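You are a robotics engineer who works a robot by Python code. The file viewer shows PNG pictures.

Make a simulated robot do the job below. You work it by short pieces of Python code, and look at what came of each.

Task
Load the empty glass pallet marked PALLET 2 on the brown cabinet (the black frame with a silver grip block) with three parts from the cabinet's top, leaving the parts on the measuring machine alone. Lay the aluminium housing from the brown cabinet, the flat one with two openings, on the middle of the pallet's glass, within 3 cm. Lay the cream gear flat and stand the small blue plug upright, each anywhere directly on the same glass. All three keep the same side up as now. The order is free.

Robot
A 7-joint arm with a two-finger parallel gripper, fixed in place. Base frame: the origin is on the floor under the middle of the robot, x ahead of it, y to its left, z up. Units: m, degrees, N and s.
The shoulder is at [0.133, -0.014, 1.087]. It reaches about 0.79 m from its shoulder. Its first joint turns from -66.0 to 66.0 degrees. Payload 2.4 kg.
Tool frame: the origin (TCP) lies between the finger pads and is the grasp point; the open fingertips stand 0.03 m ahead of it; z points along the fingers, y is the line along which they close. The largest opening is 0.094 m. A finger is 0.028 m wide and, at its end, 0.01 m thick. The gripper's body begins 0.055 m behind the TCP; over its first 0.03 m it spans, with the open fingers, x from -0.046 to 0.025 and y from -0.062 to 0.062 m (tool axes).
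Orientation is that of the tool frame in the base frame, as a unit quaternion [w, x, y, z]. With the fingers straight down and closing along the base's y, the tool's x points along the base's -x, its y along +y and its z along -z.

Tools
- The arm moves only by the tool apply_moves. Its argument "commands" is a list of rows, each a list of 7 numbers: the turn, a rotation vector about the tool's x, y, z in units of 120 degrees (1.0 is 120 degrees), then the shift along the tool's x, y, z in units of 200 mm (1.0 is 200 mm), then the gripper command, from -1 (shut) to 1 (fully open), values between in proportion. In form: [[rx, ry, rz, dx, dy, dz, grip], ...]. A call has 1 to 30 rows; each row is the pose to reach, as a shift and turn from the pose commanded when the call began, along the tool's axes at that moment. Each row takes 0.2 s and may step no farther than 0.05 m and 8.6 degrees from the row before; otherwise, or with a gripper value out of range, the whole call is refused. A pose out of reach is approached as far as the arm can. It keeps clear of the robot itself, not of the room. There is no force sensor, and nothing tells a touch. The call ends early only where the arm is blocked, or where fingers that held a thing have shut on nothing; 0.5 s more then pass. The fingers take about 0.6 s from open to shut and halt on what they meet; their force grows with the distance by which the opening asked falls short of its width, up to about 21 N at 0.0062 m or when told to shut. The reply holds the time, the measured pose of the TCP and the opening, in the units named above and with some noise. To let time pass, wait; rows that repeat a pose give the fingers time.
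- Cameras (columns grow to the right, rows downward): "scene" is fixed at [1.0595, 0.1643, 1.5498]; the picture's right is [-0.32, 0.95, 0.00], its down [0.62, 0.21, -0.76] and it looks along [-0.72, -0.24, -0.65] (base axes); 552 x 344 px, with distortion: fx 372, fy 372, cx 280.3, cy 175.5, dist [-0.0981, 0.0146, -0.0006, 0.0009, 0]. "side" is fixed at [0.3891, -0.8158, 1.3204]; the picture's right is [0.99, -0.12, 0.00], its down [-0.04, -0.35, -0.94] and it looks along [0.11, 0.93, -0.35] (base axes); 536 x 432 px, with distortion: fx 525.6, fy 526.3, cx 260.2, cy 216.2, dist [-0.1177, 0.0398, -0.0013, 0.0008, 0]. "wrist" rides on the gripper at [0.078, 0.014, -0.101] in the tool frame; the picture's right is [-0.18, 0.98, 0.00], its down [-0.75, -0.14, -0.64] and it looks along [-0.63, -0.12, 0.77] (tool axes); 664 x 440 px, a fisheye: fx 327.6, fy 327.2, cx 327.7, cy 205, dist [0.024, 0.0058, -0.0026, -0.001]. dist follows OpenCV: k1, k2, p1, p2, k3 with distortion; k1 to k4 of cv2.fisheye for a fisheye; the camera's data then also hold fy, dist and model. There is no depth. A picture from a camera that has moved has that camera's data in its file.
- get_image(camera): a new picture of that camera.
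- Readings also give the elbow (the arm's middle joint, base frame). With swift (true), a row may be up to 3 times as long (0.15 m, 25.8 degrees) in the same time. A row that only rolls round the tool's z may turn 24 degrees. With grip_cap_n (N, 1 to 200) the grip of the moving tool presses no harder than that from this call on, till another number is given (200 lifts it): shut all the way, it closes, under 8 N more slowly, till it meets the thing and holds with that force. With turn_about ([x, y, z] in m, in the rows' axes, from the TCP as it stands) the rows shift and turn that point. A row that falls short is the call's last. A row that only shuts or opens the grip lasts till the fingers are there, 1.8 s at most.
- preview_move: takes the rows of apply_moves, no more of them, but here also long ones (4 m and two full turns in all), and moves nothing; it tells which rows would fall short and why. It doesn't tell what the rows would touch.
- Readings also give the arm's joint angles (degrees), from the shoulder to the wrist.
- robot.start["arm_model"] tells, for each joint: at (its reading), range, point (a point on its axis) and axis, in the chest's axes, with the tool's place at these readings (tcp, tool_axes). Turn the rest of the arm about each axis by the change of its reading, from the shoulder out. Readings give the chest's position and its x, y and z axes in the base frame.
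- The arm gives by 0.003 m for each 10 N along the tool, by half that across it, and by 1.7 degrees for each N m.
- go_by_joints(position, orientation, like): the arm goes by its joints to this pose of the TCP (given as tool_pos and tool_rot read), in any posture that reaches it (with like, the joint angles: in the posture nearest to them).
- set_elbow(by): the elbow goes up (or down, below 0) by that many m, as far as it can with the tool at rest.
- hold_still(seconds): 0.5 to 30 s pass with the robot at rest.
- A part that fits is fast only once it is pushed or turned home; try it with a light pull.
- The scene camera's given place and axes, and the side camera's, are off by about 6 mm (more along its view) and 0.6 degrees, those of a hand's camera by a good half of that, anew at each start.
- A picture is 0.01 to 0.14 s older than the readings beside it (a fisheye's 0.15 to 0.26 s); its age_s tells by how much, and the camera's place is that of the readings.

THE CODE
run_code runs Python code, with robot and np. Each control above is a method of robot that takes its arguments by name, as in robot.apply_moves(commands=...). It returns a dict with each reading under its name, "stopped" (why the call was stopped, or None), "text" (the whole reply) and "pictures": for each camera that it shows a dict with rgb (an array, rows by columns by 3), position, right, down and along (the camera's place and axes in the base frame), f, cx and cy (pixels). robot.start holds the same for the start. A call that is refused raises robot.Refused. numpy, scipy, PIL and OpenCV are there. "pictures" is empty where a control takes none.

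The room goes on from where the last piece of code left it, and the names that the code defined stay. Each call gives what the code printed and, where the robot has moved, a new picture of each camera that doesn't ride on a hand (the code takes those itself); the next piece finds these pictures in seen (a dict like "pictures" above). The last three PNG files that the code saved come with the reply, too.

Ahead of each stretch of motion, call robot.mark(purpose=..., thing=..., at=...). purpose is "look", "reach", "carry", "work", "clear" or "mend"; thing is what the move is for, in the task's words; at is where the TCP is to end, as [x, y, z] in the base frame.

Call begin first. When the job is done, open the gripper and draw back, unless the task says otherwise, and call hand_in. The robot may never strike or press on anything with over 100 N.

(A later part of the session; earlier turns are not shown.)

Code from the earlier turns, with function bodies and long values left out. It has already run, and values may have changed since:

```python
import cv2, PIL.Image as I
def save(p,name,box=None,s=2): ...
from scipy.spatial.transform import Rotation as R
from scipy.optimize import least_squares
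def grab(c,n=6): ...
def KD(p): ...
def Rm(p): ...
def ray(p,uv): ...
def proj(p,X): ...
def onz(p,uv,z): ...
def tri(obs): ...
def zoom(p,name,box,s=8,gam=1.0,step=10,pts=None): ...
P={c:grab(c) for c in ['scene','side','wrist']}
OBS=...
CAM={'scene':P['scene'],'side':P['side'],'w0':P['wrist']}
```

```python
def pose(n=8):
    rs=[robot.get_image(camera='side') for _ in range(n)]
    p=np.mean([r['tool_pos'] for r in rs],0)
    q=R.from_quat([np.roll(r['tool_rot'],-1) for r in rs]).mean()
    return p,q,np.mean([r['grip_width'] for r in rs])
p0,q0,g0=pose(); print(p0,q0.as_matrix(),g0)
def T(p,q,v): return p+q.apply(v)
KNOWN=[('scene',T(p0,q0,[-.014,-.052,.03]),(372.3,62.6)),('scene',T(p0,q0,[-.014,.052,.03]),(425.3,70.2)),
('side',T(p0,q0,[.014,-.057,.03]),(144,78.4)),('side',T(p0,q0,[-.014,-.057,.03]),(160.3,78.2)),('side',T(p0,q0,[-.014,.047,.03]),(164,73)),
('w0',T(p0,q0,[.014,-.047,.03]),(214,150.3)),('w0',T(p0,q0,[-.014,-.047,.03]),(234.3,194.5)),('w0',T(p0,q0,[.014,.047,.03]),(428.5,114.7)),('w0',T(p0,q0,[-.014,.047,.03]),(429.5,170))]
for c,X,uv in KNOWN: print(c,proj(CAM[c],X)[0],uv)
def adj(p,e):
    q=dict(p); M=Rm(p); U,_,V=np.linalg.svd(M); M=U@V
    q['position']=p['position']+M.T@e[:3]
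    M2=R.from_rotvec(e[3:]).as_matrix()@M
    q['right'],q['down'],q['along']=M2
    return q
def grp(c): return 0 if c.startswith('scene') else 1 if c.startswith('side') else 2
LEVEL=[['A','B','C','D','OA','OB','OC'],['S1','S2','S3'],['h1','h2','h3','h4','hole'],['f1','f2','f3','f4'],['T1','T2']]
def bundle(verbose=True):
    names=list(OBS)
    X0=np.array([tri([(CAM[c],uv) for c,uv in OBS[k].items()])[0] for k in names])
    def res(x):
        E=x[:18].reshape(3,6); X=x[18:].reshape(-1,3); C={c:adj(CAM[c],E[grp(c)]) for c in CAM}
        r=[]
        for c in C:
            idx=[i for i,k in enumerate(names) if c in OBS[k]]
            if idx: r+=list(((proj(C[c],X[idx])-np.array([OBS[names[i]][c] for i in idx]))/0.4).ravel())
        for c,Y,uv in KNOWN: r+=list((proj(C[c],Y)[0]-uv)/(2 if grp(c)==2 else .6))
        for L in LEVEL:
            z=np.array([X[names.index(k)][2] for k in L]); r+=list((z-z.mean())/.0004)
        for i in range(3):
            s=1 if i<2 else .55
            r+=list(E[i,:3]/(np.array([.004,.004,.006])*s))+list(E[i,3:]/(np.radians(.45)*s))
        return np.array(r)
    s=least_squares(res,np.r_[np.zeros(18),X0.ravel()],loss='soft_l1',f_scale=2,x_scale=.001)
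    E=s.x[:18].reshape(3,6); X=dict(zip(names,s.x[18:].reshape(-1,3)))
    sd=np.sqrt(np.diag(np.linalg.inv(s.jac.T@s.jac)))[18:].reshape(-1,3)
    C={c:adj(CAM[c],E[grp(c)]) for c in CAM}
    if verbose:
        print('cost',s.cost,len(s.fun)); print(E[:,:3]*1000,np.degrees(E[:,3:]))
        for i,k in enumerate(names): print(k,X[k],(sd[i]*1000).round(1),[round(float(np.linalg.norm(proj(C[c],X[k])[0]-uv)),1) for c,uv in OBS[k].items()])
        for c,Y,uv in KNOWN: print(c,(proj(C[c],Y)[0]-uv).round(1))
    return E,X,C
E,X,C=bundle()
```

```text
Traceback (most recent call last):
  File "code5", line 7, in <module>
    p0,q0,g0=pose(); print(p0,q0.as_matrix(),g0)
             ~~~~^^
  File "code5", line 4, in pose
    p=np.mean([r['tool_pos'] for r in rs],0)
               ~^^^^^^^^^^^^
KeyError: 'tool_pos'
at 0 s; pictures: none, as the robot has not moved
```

```python
r=robot.get_image(camera='wrist'); print(r.keys(), r['text'])
p0=np.array(robot.start['tool_pos']); q0=R.from_quat(np.roll(robot.start['tool_rot'],-1))
print(p0, q0.inv().apply(P['wrist']['position']-p0), Rm(P['wrist'])@q0.as_matrix())
def T(p,q,v): return p+q.apply(v)
KNOWN=[('scene',T(p0,q0,[-.014,-.052,.03]),(372.3,62.6)),('scene',T(p0,q0,[-.014,.052,.03]),(425.3,70.2)),
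('side',T(p0,q0,[.014,-.057,.03]),(144,78.4)),('side',T(p0,q0,[-.014,-.057,.03]),(160.3,78.2)),('side',T(p0,q0,[-.014,.047,.03]),(164,73)),
('w0',T(p0,q0,[.014,-.047,.03]),(214,150.3)),('w0',T(p0,q0,[-.014,-.047,.03]),(234.3,194.5)),('w0',T(p0,q0,[.014,.047,.03]),(428.5,114.7)),('w0',T(p0,q0,[-.014,.047,.03]),(429.5,170))]
for c,X,uv in KNOWN: print(c,proj(CAM[c],X)[0],uv)
def adj(p,e):
    q=dict(p); M=Rm(p); U,_,V=np.linalg.svd(M); M=U@V
    q['position']=p['position']+M.T@e[:3]
    M2=R.from_rotvec(e[3:]).as_matrix()@M
    q['right'],q['down'],q['along']=M2
    return q
def grp(c): return 0 if c.startswith('scene') else 1 if c.startswith('side') else 2
LEVEL=[['A','B','C','D','OA','OB','OC'],['S1','S2','S3'],['h1','h2','h3','h4','hole'],['f1','f2','f3','f4'],['T1','T2']]
def bundle(verbose=True):
    names=list(OBS)
    X0=np.array([tri([(CAM[c],uv) for c,uv in OBS[k].items()])[0] for k in names])
    def res(x):
        E=x[:18].reshape(3,6); X=x[18:].reshape(-1,3); C={c:adj(CAM[c],E[grp(c)]) for c in CAM}
        r=[]
        for c in C:
            idx=[i for i,k in enumerate(names) if c in OBS[k]]
            if idx: r+=list(((proj(C[c],X[idx])-np.array([OBS[names[i]][c] for i in idx]))/0.4).ravel())
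        for c,Y,uv in KNOWN: r+=list((proj(C[c],Y)[0]-uv)/(2 if grp(c)==2 else .6))
        for L in LEVEL:
            z=np.array([X[names.index(k)][2] for k in L]); r+=list((z-z.mean())/.0004)
        for i in range(3):
            s=1 if i<2 else .55
            r+=list(E[i,:3]/(np.array([.004,.004,.006])*s))+list(E[i,3:]/(np.radians(.45)*s))
        return np.array(r)
    s=least_squares(res,np.r_[np.zeros(18),X0.ravel()],loss='soft_l1',f_scale=2,x_scale=.001)
    E=s.x[:18].reshape(3,6); X=dict(zip(names,s.x[18:].reshape(-1,3)))
    sd=np.sqrt(np.diag(np.linalg.inv(s.jac.T@s.jac)))[18:].reshape(-1,3)
    C={c:adj(CAM[c],E[grp(c)]) for c in CAM}
    if verbose:
        print('cost',s.cost,len(s.fun)); print(E[:,:3]*1000,np.degrees(E[:,3:]))
        for i,k in enumerate(names): print(k,X[k],(sd[i]*1000).round(1),[round(float(np.linalg.norm(proj(C[c],X[k])[0]-uv)),1) for c,uv in OBS[k].items()])
        for c,Y,uv in KNOWN: print(c,(proj(C[c],Y)[0]-uv).round(1))
    return E,X,C
E,X,C=bundle()
```

```text
dict_keys(['stopped', 'text', 'taken', 'pictures']) taken
[0.3087 0.1622 1.2652] [ 0.0765  0.0149 -0.1003] [[-0.1829  0.9831  0.0006]
 [-0.7571 -0.1405 -0.6381]
 [-0.6272 -0.1171  0.77  ]]
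scene [370.2547  62.028 ] (372.3, 62.6)
scene [422.4432  69.8706] (425.3, 70.2)
side [142.2753  77.5591] (144, 78.4)
side [158.8986  77.1365] (160.3, 78.2)
side [162.6184  71.8559] (164, 73)
w0 [222.1484 147.1096] (214, 150.3)
w0 [241.4404 193.5057] (234.3, 194.5)
w0 [426.1593 112.9558] (428.5, 114.7)
w0 [427.2593 165.5669] (429.5, 170)
cost 16.789767279584453 185
[[-0.9101  2.3537  5.217 ]
 [-1.5609  1.2035  2.0383]
 [ 1.2305 -1.7051  4.8095]] [[-0.3231  0.1517  0.1961]
 [-0.1299  0.1586 -0.2824]
 [-0.0485 -0.0632  0.1273]]
A [ 0.4198 -0.3156  0.9447] [1.4 2.3 1.5] [0.3, 0.3, 0.3]
B [ 0.4196 -0.0986  0.9447] [1.  1.5 1.4] [0.1, 0.3, 0.2]
C [ 0.7402 -0.0988  0.9446] [2.1 1.8 1.5] [0.4, 0.2, 0.4]
D [ 0.7413 -0.316   0.945 ] [2.3 2.6 1.5] [0.5, 0.4]
OA [ 0.3782 -0.3656  0.9443] [1.4 2.5 1.5] [0.3, 0.2, 0.1]
OB [ 0.3777 -0.052   0.9445] [0.9 1.3 1.4] [0.9, 0.1, 0.4]
OC [ 0.795  -0.0541  0.9444] [2.2 1.8 1.5] [0.1, 0.3]
H1 [ 0.5768 -0.3435  0.9805] [1.8 2.5 1.4] [0.1, 0.1, 0.2]
H2 [ 0.612  -0.3434  0.9804] [1.9 2.5 1.5] [0.3, 0.2, 0.3]
S1 [ 0.3975 -0.0376  0.9301] [1.  1.3 1.6] [0.3, 0.1]
S2 [ 0.5165 -0.0371  0.9302] [1.3 1.4 1.6] [0.0, 0.0]
S3 [ 0.6561 -0.037   0.9302] [1.8 1.5 1.6] [0.2, 0.1]
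gear [0.6657 0.0916 0.91  ] [1.7 1.3 1.7] [0.0, 0.0, 0.0]
hole [0.582  0.0914 0.9141] [1.4 1.1 1.6] [0.1, 0.0, 0.1]
plug [0.4665 0.0913 0.9275] [1.  1.  1.5] [0.1, 0.1, 0.0]
h1 [0.5403 0.076  0.914 ] [1.3 1.1 1.6] [0.1, 0.0]
h2 [0.5401 0.1068 0.914 ] [1.3 1.1 1.6] [0.1, 0.0]
h3 [0.5915 0.1068 0.9139] [1.5 1.2 1.6] [0.1, 0.1]
h4 [0.5916 0.0754 0.914 ] [1.5 1.2 1.6] [0.2, 0.2]
T1 [ 0.3006 -0.3775  0.8982] [1.6 2.9 1.8] [0.1, 0.1]
T2 [0.3007 0.2908 0.8983] [0.9 1.1 1.7] [0.1, 0.1, 0.1]
f1 [ 0.397  -0.0756  0.9454] [1.  1.4 1.4] [0.1, 0.1, 0.0]
f2 [ 0.3973 -0.3434  0.9454] [1.4 2.4 1.5] [0.1, 0.1, 0.1]
f3 [ 0.7761 -0.076   0.9453] [2.2 1.8 1.5] [0.0, 0.1]
f4 [ 0.6564 -0.076   0.9454] [1.7 1.6 1.5] [0.3, 0.2, 0.1]
scene [0.3 0. ]
scene [-0.2  0.4]
side [-0.2  0. ]
side [ 0.1 -0.3]
side [ 0.  -0.3]
w0 [ 2.  -1.2]
w0 [1.9 2.2]
w0 [-1.8 -0.6]
w0 [-1.9 -1.6]
at 0 s; pictures: none, as the robot has not moved
```

```python
cmd=np.array([0.3088,0.1618,1.2650]); gcmd=0.094
RT=np.diag([-1.,1,-1])
LOG=[]
def G(w): return float(np.clip(2*w/0.094-1,-1,1))
def bez(ctrl,n=400):
    from scipy.special import comb
    c=np.array(ctrl,float); k=len(c)-1; t=np.linspace(0,1,n)[:,None]
    return sum(comb(k,i)*t**i*(1-t)**(k-i)*c[i] for i in range(k+1))
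def timed(curve,n):
    s=np.r_[0,np.cumsum(np.linalg.norm(np.diff(curve,axis=0),axis=1))]
    t=np.arange(1,n+1)/n; u=(3*t**2-2*t**3)*s[-1]
    return np.stack([np.interp(u,s,curve[:,i]) for i in range(3)],1)
def rows(pts,ws): return [[0,0,0,*map(float,RT@(p-cmd)/0.2),G(w)] for p,w in zip(pts,ws)]
def run(pts,ws=None,**kw):
    global cmd,gcmd,last
    pts=np.array(pts,float)
    if ws is None: ws=[gcmd]*len(pts)
    last=robot.apply_moves(commands=rows(pts,ws),**kw)
    cmd=pts[-1].copy(); gcmd=ws[-1]
    LOG.append((cmd.copy(),np.array(last['tool_pos'])))
    print('cmd',cmd,'meas',last['tool_pos'],last['tool_rot'],'grip',last['grip_width'],'stopped',last['stopped'],'t',last['time'],last['joint angles'])
    return last
tgt=np.array([0.566,0.0913,0.972])
pts=timed(bez([cmd,cmd+[.12,-.035,-.03],tgt+[0,0,.14],tgt]),14)
ws=np.interp(np.arange(14),[2,9],[.094,.066])
print(np.linalg.norm(np.diff(np.vstack([cmd,pts]),axis=0),axis=1).max())
pv=robot.preview_move(commands=rows(pts,ws)); print(pv['text'])
for t in [[.58,-.207,.975],[.67,-.19,.975],[.48,-.19,.975],[.666,.091,.93],[.466,.091,.93]]:
    print(t,robot.preview_move(commands=rows([tgt,np.array(t)],[.06,.06]))['text'])
zoom(C['side'],'a.png',(220,265,340,300),12,.7);zoom(C['side'],'b.png',(340,260,460,295),12,.7);zoom(C['scene'],'c.png',(165,150,275,205),12,.5)
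```

```text
0.04501777354824085
every row is in reach
[0.58, -0.207, 0.975] every row is in reach
[0.67, -0.19, 0.975] would fall short: row 2 (row 2: the arm can't take that pose from this posture; short by 0.007 m and 0.0 degrees; no clear posture reaches the last pose from here; it does with the tool turned by [11.0, -11.0, 0.0] degrees about the base axes)
[0.48, -0.19, 0.975] every row is in reach
[0.666, 0.091, 0.93] every row is in reach
[0.466, 0.091, 0.93] every row is in reach
at 0 s; pictures: scene, side, a.png, b.png, c.png
```

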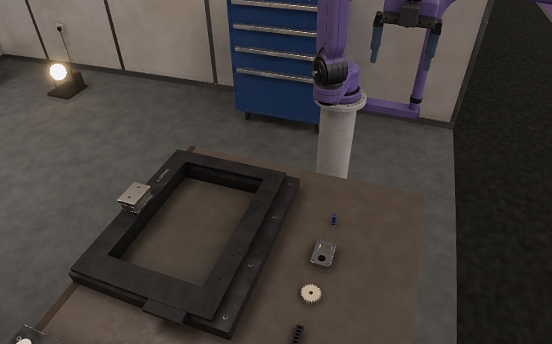

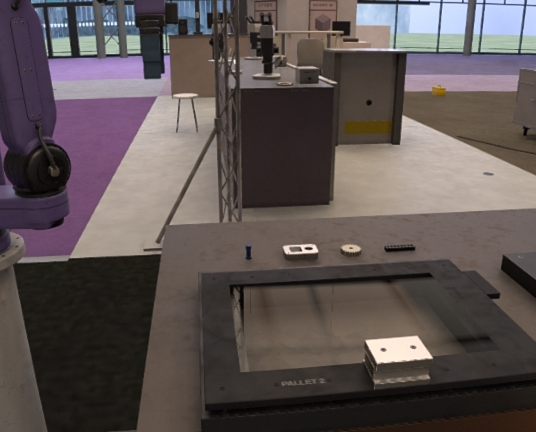

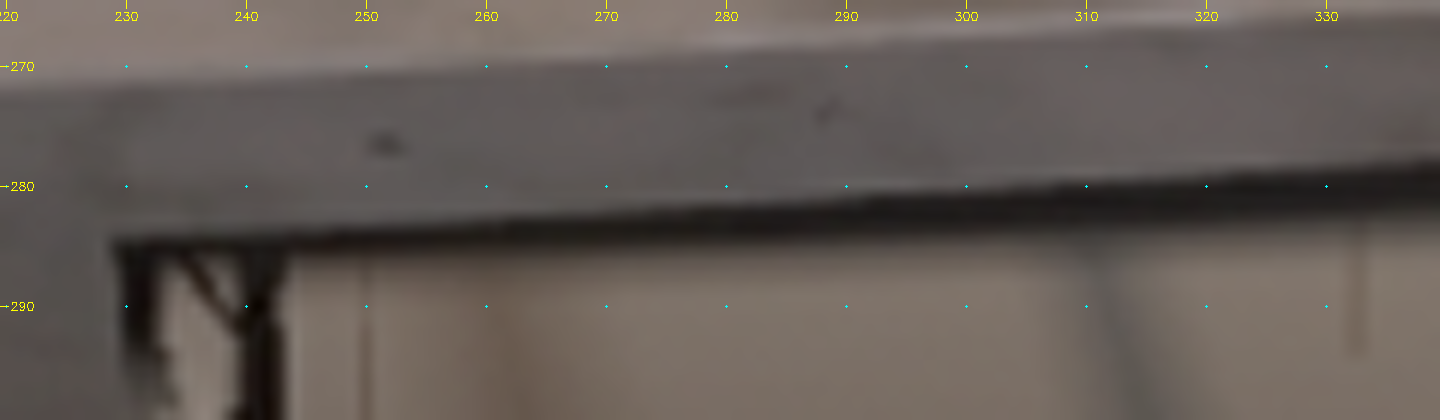

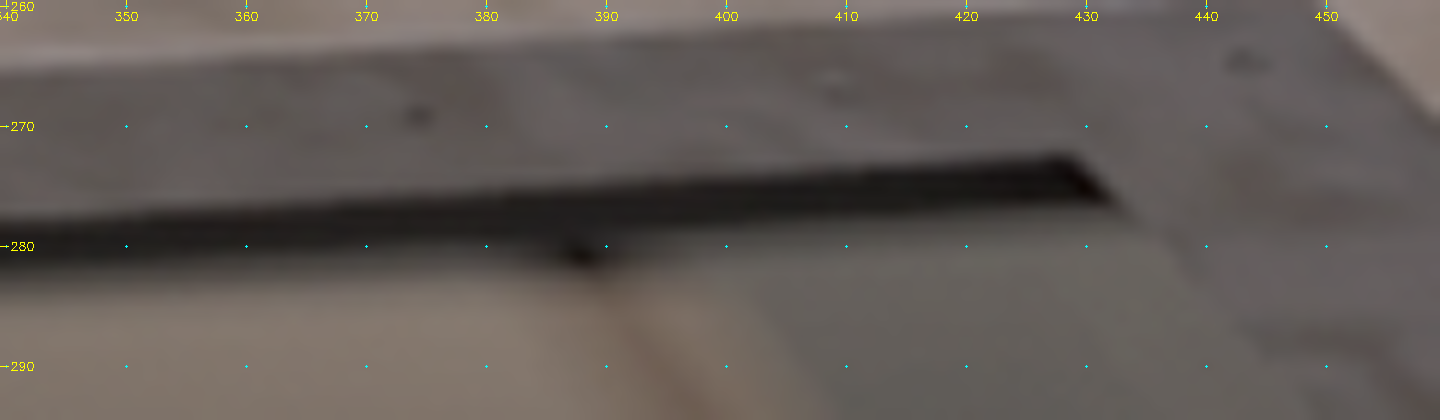

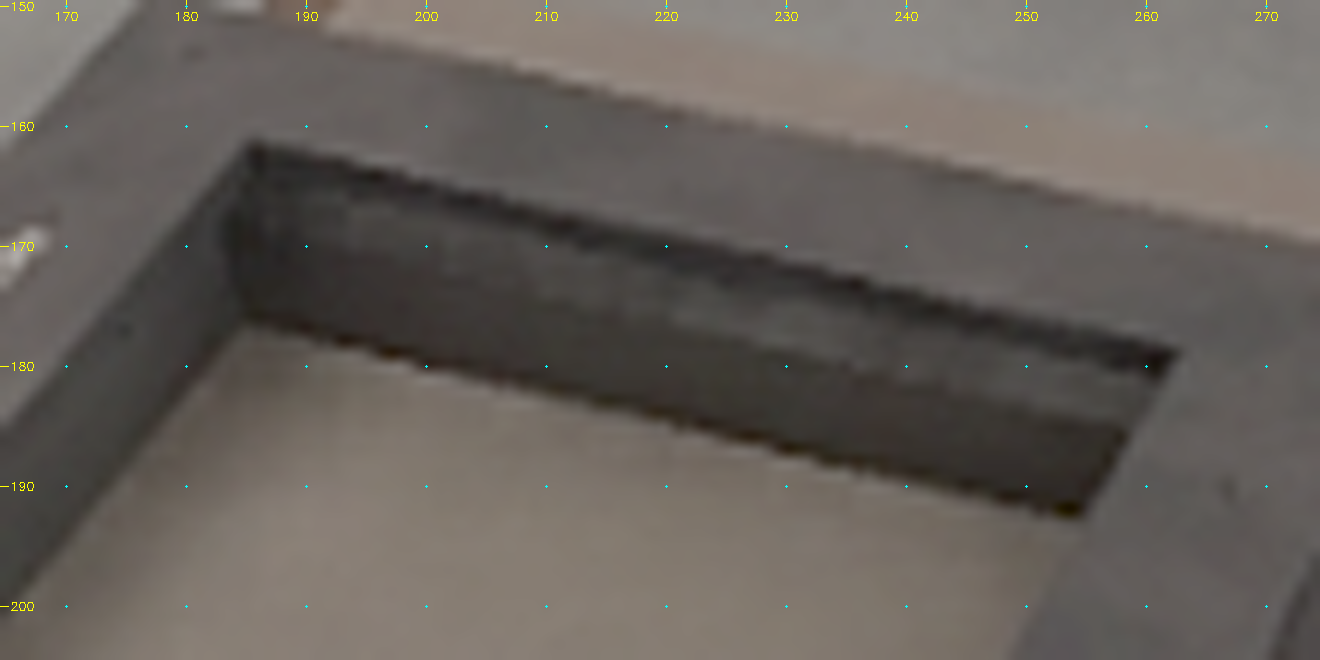

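```python
robot.mark(purpose="reach",thing="aluminium housing",at=[0.566,0.0913,0.932])
run(pts,list(ws))
CAM['w1']=grab('wrist'); CAM['scene1']=grab('scene'); CAM['side1']=grab('side')
p1=np.array(last['tool_pos']); q1=R.from_quat(np.roll(last['tool_rot'],-1)); g1=last['grip_width']
w=adj(CAM['w1'],E[2])
zoom(w,'a.png',(0,0,664,330),2,.8,step=50,pts=proj(w,[X[k] for k in ['h1','h2','h3','h4','hole','gear','S2','S3','f4']]))
print({k:proj(w,X[k])[0] for k in X})
zoom(CAM['scene1'],'b.png',(280,190,380,320),8,.7)
zoom(CAM['side1'],'c.png',(230,170,380,275),8,.7)
```

```text
cmd [0.566  0.0913 0.972 ] meas [0.5665, 0.0915, 0.9716] [-0.001, -0.001, 1.0, 0.0] grip 0.0661 stopped None t 3.3 [16.0, -32.2, 44.9, 81.3, 0.1, 54.0, 16.1]
{'A': array([-122.8411,  126.1923]), 'B': array([-60.4332,  15.3909]), 'C': array([165.8084, 346.2549]), 'D': array([ 42.5591, 334.3755]), 'OA': array([-141.3499,  108.5793]), 'OB': array([-38.1559, -91.4216]), 'OC': array([228.5088, 370.2609]), 'H1': array([-70.2662, 270.5243]), 'H2': array([-50.0722, 291.913 ]), 'S1': array([  1.616 , -81.1006]), 'S2': array([ 73.5615, 113.1615]), 'S3': array([179.0405, 279.6104]), 'gear': array([350.9617, 250.5979]), 'hole': array([330.2648, 153.6666]), 'plug': array([276.1824, -75.966 ]), 'h1': array([284.003 ,  87.5551]), 'h2': array([346.4253,  75.9813]), 'h3': array([360.391 , 163.8993]), 'h4': array([305.3729, 172.3634]), 'T1': array([-132.5968,   37.2289]), 'T2': array([ 87.2401, 660.0182]), 'f1': array([-54.6723, -37.7973]), 'f2': array([-134.2107,  116.8526]), 'f3': array([202.0142, 363.345 ]), 'f4': array([133.8495, 297.1583])}
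at 3 s; pictures: scene, side, a.png, b.png, c.png
```

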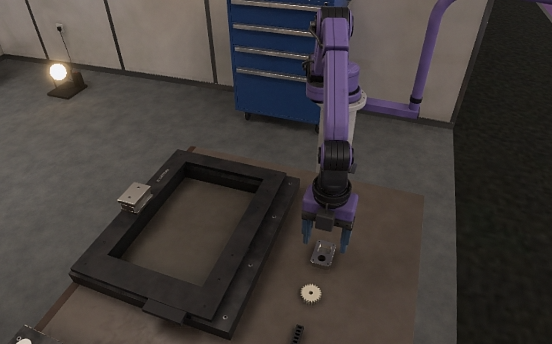

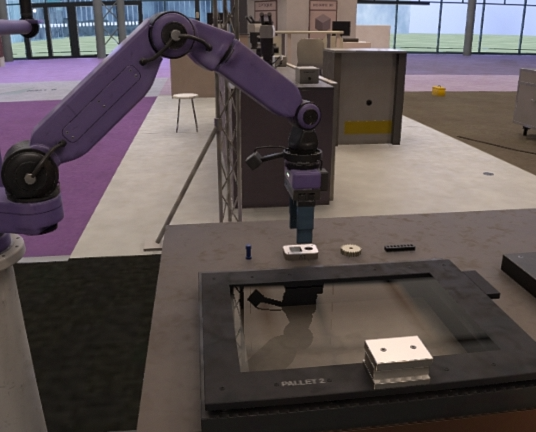

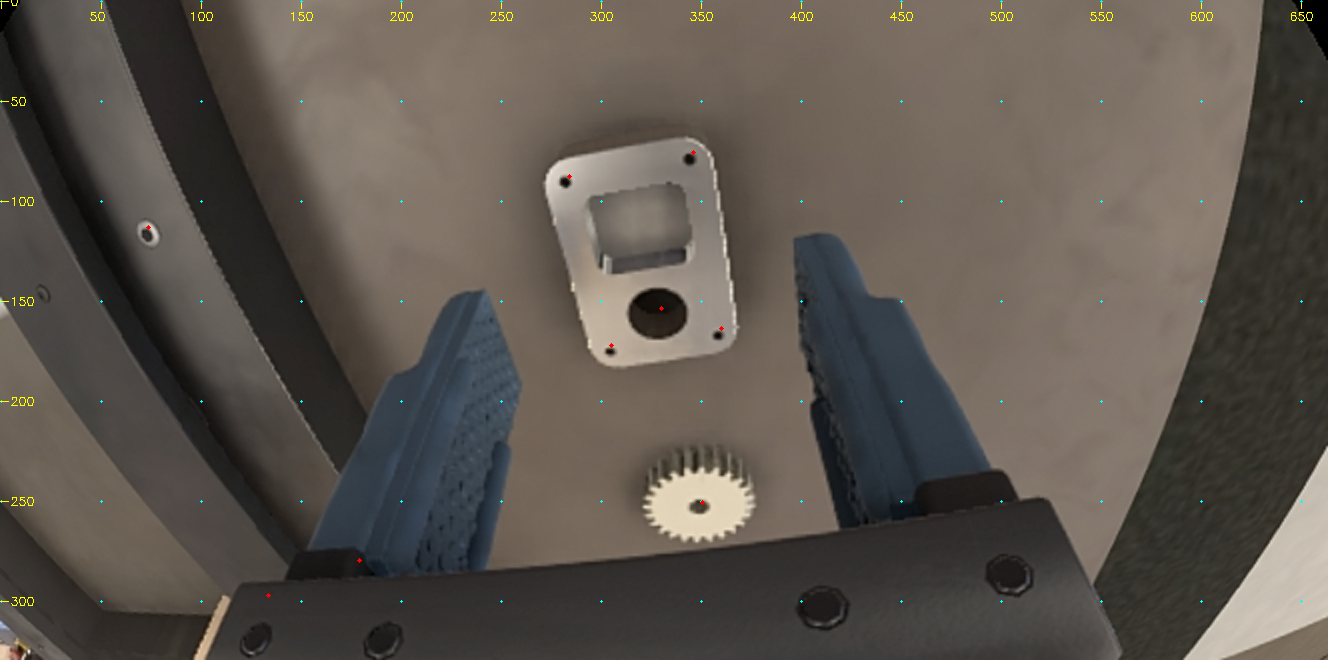

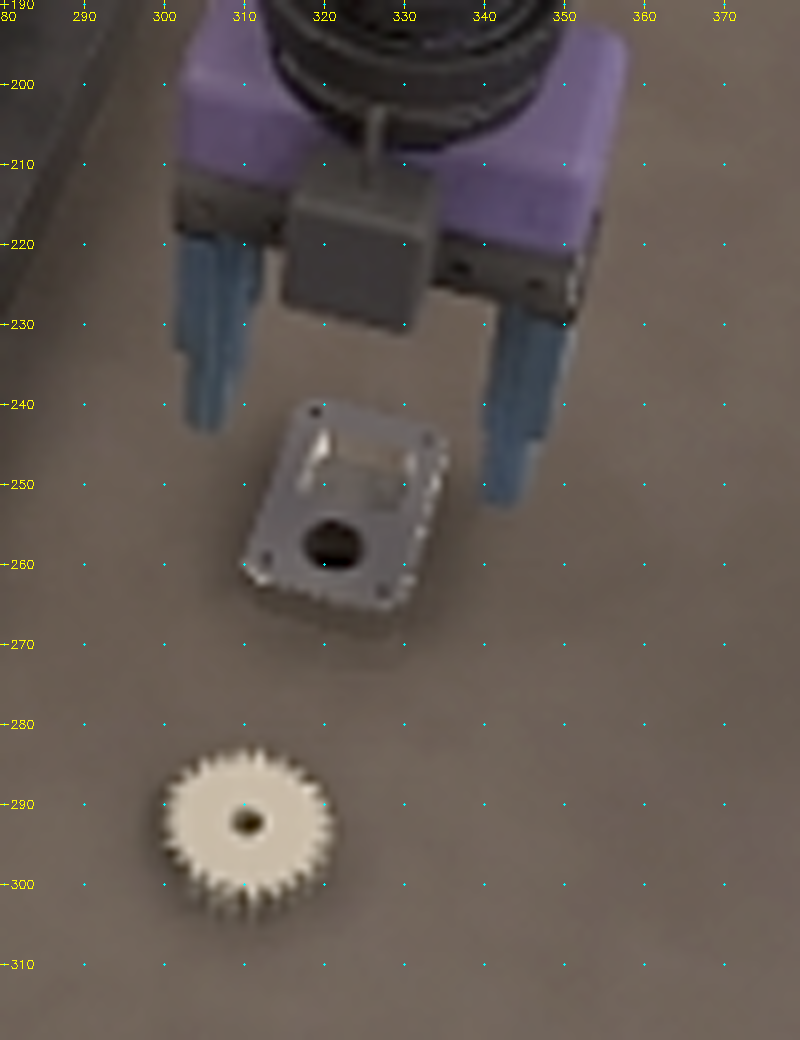

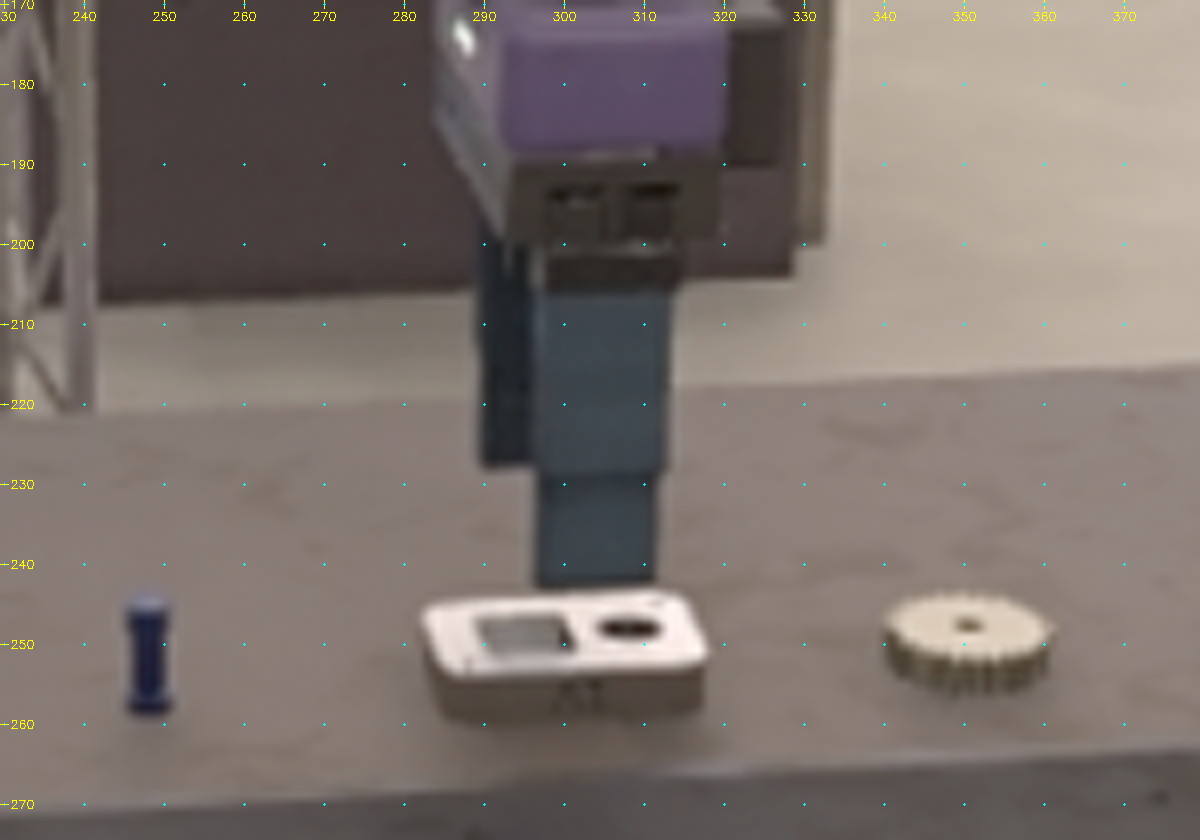

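```python
for k,uv in dict(h1=(282.2,90.4),h2=(344.2,79),h3=(358.5,167.2),h4=(304.6,175.2),hole=(328.4,156.2),gear=(349.1,252.6),S2=(73.6,116.4)).items(): OBS[k]['w1']=uv
p1=(p1+cmd)/2; qn=R.from_matrix(RT)
h=g1/2
KNOWN+=[('scene',T(p1,qn,[-.014,-h-.005,.03]),(305,243.3)),('scene',T(p1,qn,[-.014,h+.005,.03]),(341.8,252.7)),
('side',T(p1,qn,[.014,-h-.01,.03]),(296.3,243.1)),('side',T(p1,qn,[-.014,-h-.01,.03]),(311.4,242.6)),('side',T(p1,qn,[.014,h,.03]),(289.6,228))]
E,X,C=bundle()
# heights from the side picture
def zat(p,uv,xy):
    o,d=ray(p,uv); t=(np.array(xy)-o[:2])@d[:2]/(d[:2]@d[:2]); return o+t*d
zh=X['hole'][2]
print('housing edges',[onz(C['w1'],uv,zh) for uv in [(282.5,130),(361.5,117),(312,72.5),(334,179.5)]])
e=onz(C['side'],(300,253.4),zh); print(e,zat(C['side'],(300,259.4),e[:2]))
print('plug bottom',zat(C['side'],(248,259),X['plug'][:2]+[0,-.005]))
print('gear rim',[onz(C['w1'],uv,X['gear'][2]) for uv in [(321,253),(377,250)]], zat(C['side'],(351,256.5),X['gear'][:2]+[-.005,-.019]))
zoom(CAM['side1'],'a.png',(235,95,335,205),9,.6)
zoom(CAM['side1'],'b.png',(235,275,335,375),9,.8)
```

```text
cost 21.060037573714418 209
[[-2.7379  2.7815  1.8356]
 [-1.5475  1.6621 -2.8324]
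 [ 1.5843 -2.5522  4.8462]] [[-0.2978  0.1509  0.1017]
 [-0.0865  0.0811 -0.2655]
 [ 0.1169  0.0657  0.1115]]
A [ 0.4203 -0.3184  0.9438] [1.  1.1 0.7] [0.3, 0.3, 0.4]
B [ 0.4203 -0.1003  0.9438] [0.7 0.8 0.7] [0.1, 0.2, 0.3]
C [ 0.7423 -0.1011  0.9438] [0.9 0.9 0.7] [0.4, 0.2, 0.5]
D [ 0.7432 -0.3191  0.9442] [1.2 1.2 0.8] [0.6, 0.4]
OA [ 0.3784 -0.3686  0.9435] [1.  1.2 0.7] [0.3, 0.2, 0.1]
OB [ 0.3783 -0.0535  0.9436] [0.7 0.9 0.7] [1.0, 0.0, 0.5]
OC [ 0.7974 -0.0563  0.9436] [0.9 1.  0.7] [0.1, 0.3]
H1 [ 0.5778 -0.3467  0.9801] [1.  1.  0.8] [0.0, 0.1, 0.2]
H2 [ 0.6132 -0.3467  0.98  ] [1.  1.  0.9] [0.3, 0.2, 0.4]
S1 [ 0.3982 -0.039   0.9292] [0.8 0.8 0.8] [0.3, 0.1]
S2 [ 0.5178 -0.0389  0.9293] [0.5 0.8 0.7] [0.1, 0.1, 0.0]
S3 [ 0.658  -0.0389  0.9293] [0.9 0.8 0.8] [0.2, 0.1]
gear [0.6679 0.0899 0.9093] [0.7 0.5 0.7] [0.2, 0.2, 0.2, 0.2]
hole [0.5836 0.0901 0.913 ] [0.5 0.5 0.7] [0.1, 0.0, 0.1, 0.0]
plug [0.4677 0.0902 0.9263] [0.6 0.7 0.8] [0.1, 0.1, 0.0]
h1 [0.5416 0.0747 0.913 ] [0.5 0.5 0.7] [0.1, 0.1, 0.0]
h2 [0.5415 0.1055 0.913 ] [0.5 0.5 0.7] [0.1, 0.0, 0.0]
h3 [0.5937 0.1055 0.913 ] [0.6 0.5 0.7] [0.0, 0.4, 0.1]
h4 [0.5936 0.0743 0.9131] [0.6 0.5 0.7] [0.1, 0.4, 0.1]
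T1 [ 0.3006 -0.3807  0.8969] [1.2 1.7 1. ] [0.0, 0.0]
T2 [0.3016 0.2904 0.8969] [0.7 0.9 0.9] [0.2, 0.2, 0.1]
f1 [ 0.3977 -0.0772  0.9445] [0.7 0.8 0.7] [0.2, 0.0, 0.1]
f2 [ 0.3976 -0.3462  0.9445] [1.  1.1 0.7] [0.1, 0.0, 0.1]
f3 [ 0.7784 -0.0782  0.9445] [0.9 1.  0.7] [0.0, 0.0]
f4 [ 0.6582 -0.0781  0.9445] [0.8 0.8 0.7] [0.4, 0.2, 0.2]
scene [ 0.6 -0. ]
scene [-0.1  0.2]
side [-0.3  0. ]
side [-0.  -0.3]
side [-0.2 -0.3]
w0 [ 1.9 -0.2]
w0 [2. 3.]
w0 [-1.8  0.3]
w0 [-1.8 -0.8]
scene [ 0.4 -0. ]
scene [-0.2 -0.1]
side [0.  0.4]
side [-0.   0.2]
side [-0.2  0.3]
housing edges [array([0.5631, 0.0693, 0.913 ]), array([0.5632, 0.111 , 0.913 ]), array([0.5354, 0.091 , 0.913 ]), array([0.5997, 0.0904, 0.913 ])]
[0.5633 0.0673 0.913 ] [0.5636 0.0672 0.9007]
plug bottom [0.4668 0.0853 0.8989]
gear rim [array([0.6648, 0.0697, 0.9093]), array([0.6692, 0.11  , 0.9093])] [0.6637 0.0706 0.8991]
at 3 s; pictures: a.png, b.png
```

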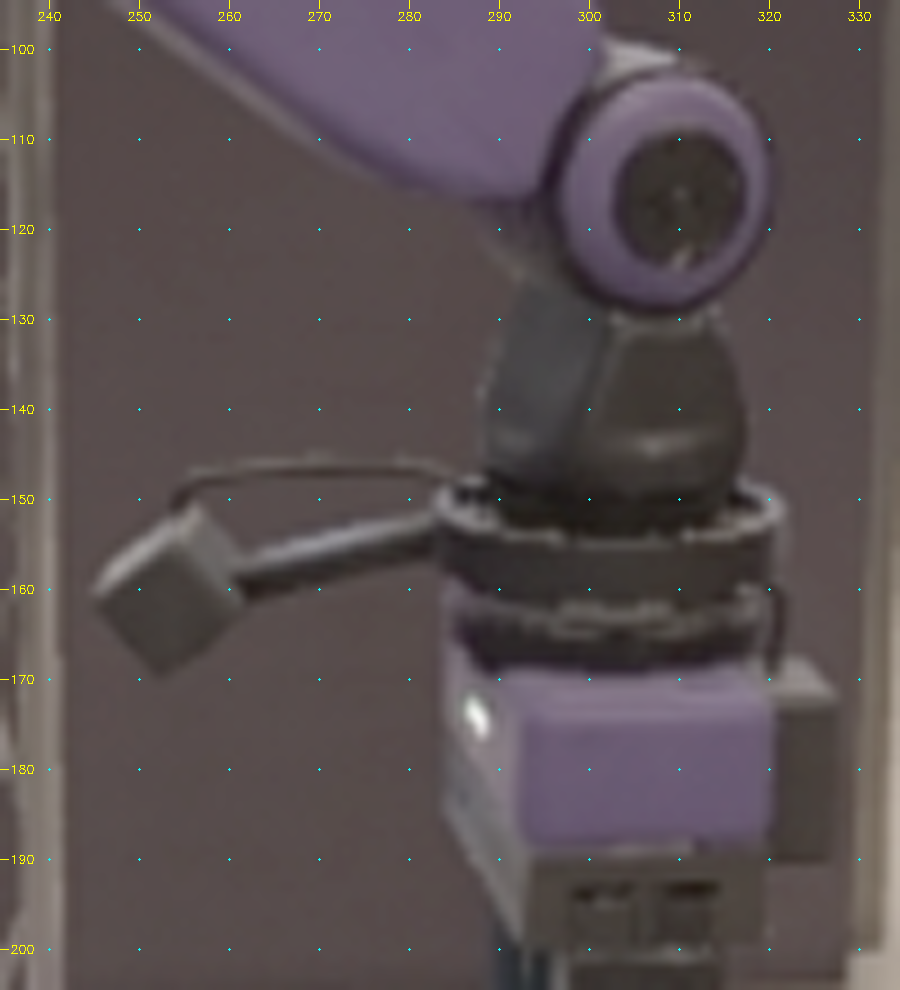

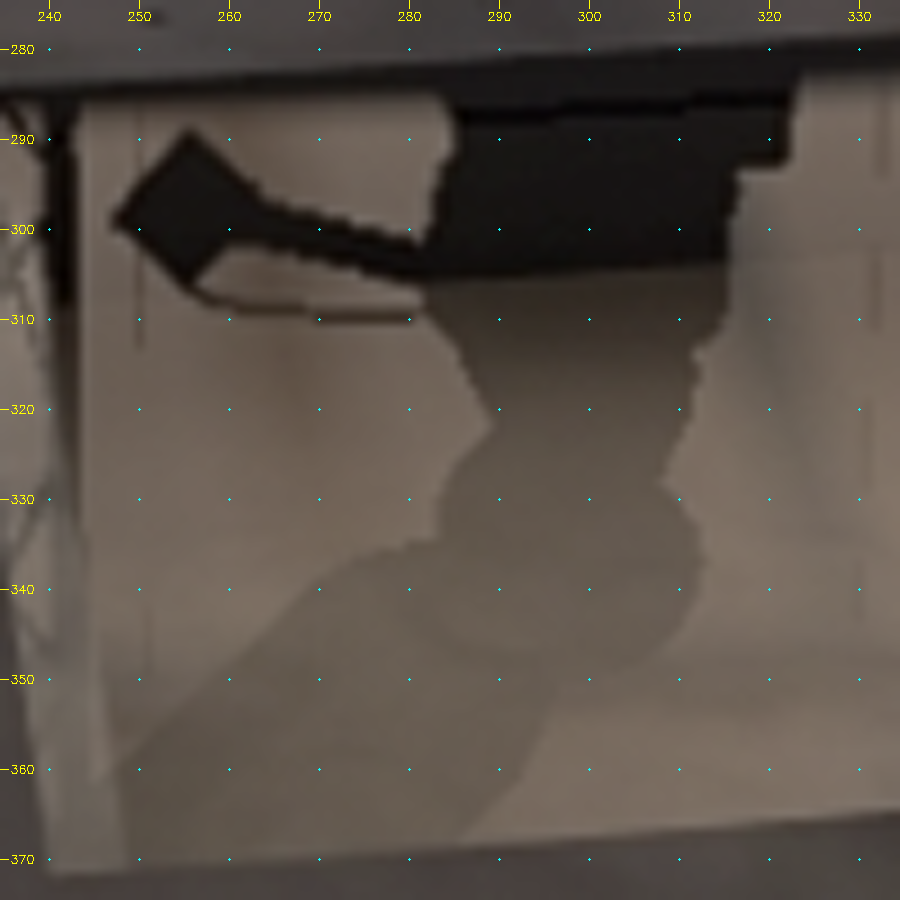

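```python
def aty(p,uv,y):
    o,d=ray(p,uv); return o+d*(y-o[1])/d[1]
for y in [.095,.1,.105]:
    a=aty(C['side'],(270,146.3),y);b=aty(C['side'],(269.3,309.5),y);print(a,b,(a[2]+b[2])/2)
tgt=np.array([0.5675,0.090,0.932])
robot.mark(purpose="reach",thing="aluminium housing",at=list(map(float,tgt)))
pts=timed(bez([cmd,tgt+[0,0,.02],tgt]),4)
run(list(pts)+[tgt],[.066]*4+[0])
w=grab('wrist',3); zoom(w,'a.png',(180,60,500,300),4,.8,step=20)
zoom(grab('side',3),'c.png',(230,190,380,275),8,.7)
```

```text
[0.5099 0.095  1.1126] [0.509  0.095  0.7803] 0.9464208975532025
[0.5105 0.1    1.1114] [0.5097 0.1    0.7773] 0.9443778320354765
[0.5112 0.105  1.1103] [0.5104 0.105  0.7744] 0.9423347665177506
cmd [0.5675 0.09   0.932 ] meas [0.5674, 0.0895, 0.9324] [0.001, -0.002, 1.0, 0.0] grip 0.0417 stopped None t 5.5 [18.6, -35.4, 50.0, 81.2, 0.0, 48.8, 16.7]
at 5 s; pictures: scene, side, a.png, c.png
```

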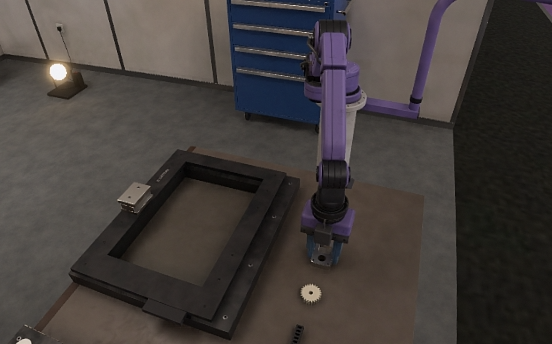

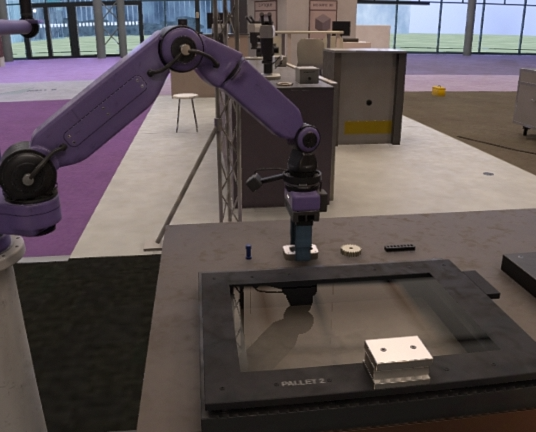

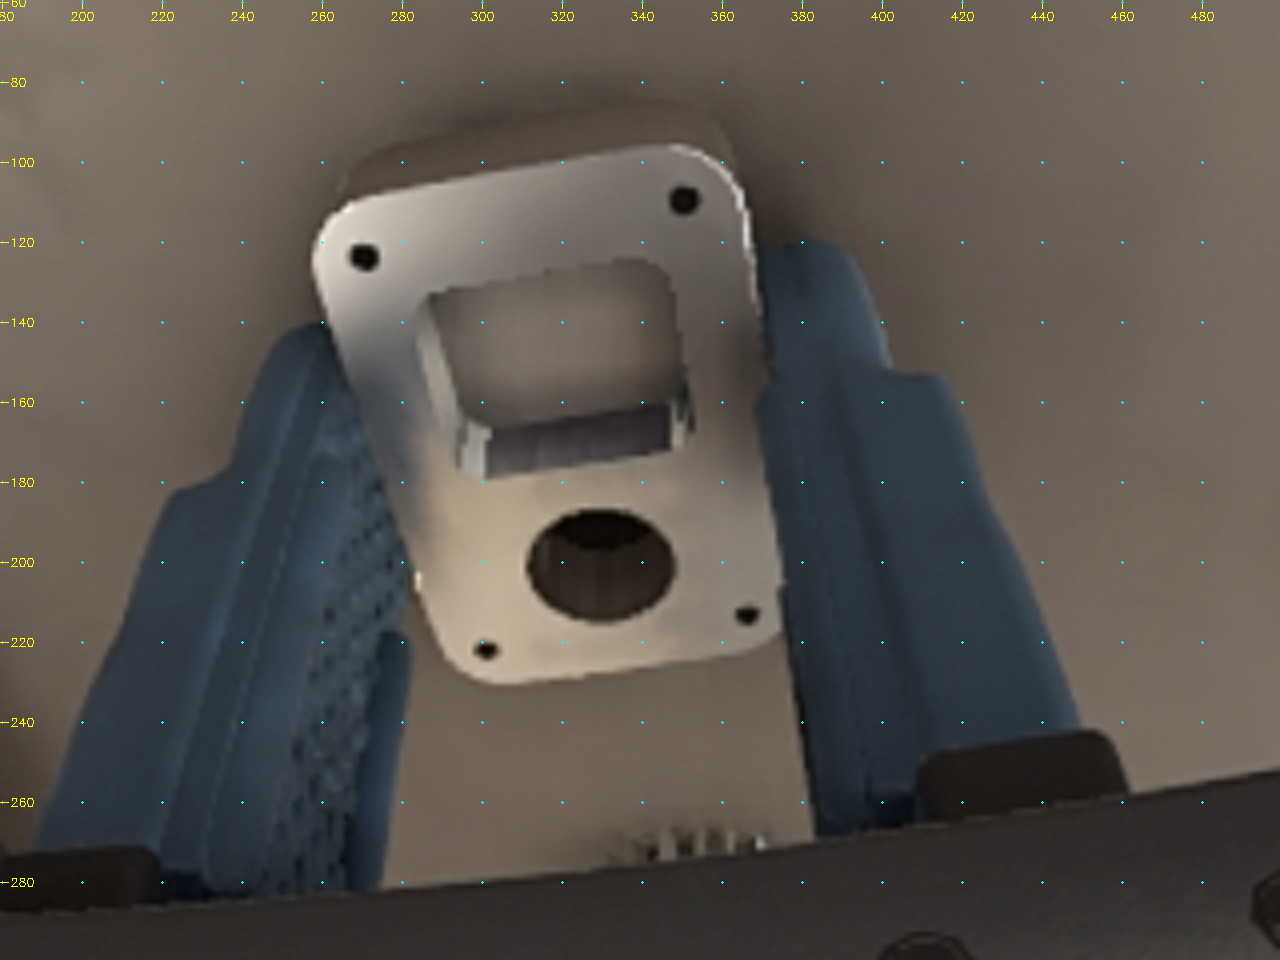

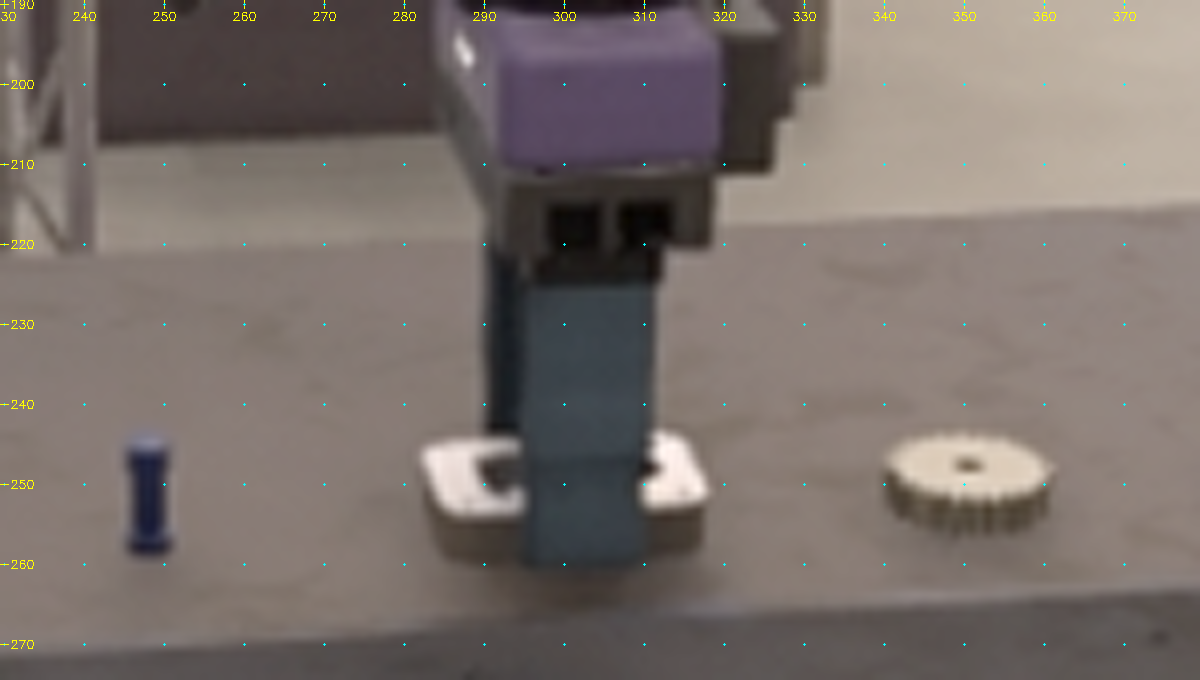

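```python
WH=w
mid=np.mean([X[k] for k in 'ABCD'],0); print(mid)
tgt=np.array([mid[0],mid[1],0.989])
pts=timed(bez([cmd,[cmd[0],cmd[1],1.07],[tgt[0],tgt[1],1.07],tgt]),14)
print(np.linalg.norm(np.diff(np.vstack([cmd,pts]),axis=0),axis=1).max())
t=robot.preview_move(commands=rows(pts,[0]*14))['text']; print(t)
if t.startswith('every'):
    robot.mark(purpose="carry",thing="aluminium housing",at=[float(mid[0]),float(mid[1]),0.977])
    run(pts)
    CAM['w2']=grab('wrist'); S2=grab('side'); SC2=grab('scene')
    zoom(CAM['w2'],'a.png',(0,0,664,330),2,.7,step=50)
    zoom(S2,'b.png',(300,265,400,345),12,.8)
    zoom(SC2,'c.png',(150,160,250,250),10,.7)
```

```text
[ 0.5815 -0.2097  0.9439]
0.04020664669363612
every row is in reach
cmd [ 0.5815 -0.2097  0.989 ] meas [0.5725, 0.0062, 1.0282] [0.0, -0.001, 1.0, 0.002] grip 0.0001 stopped stopped in row 6: the held thing left the tool; the commanded pose is now the measured one t 7.0 [23.1, -30.5, 38.9, 79.2, 0.2, 61.9, 7.2]
at 7 s; pictures: scene, side, a.png, b.png, c.png
```

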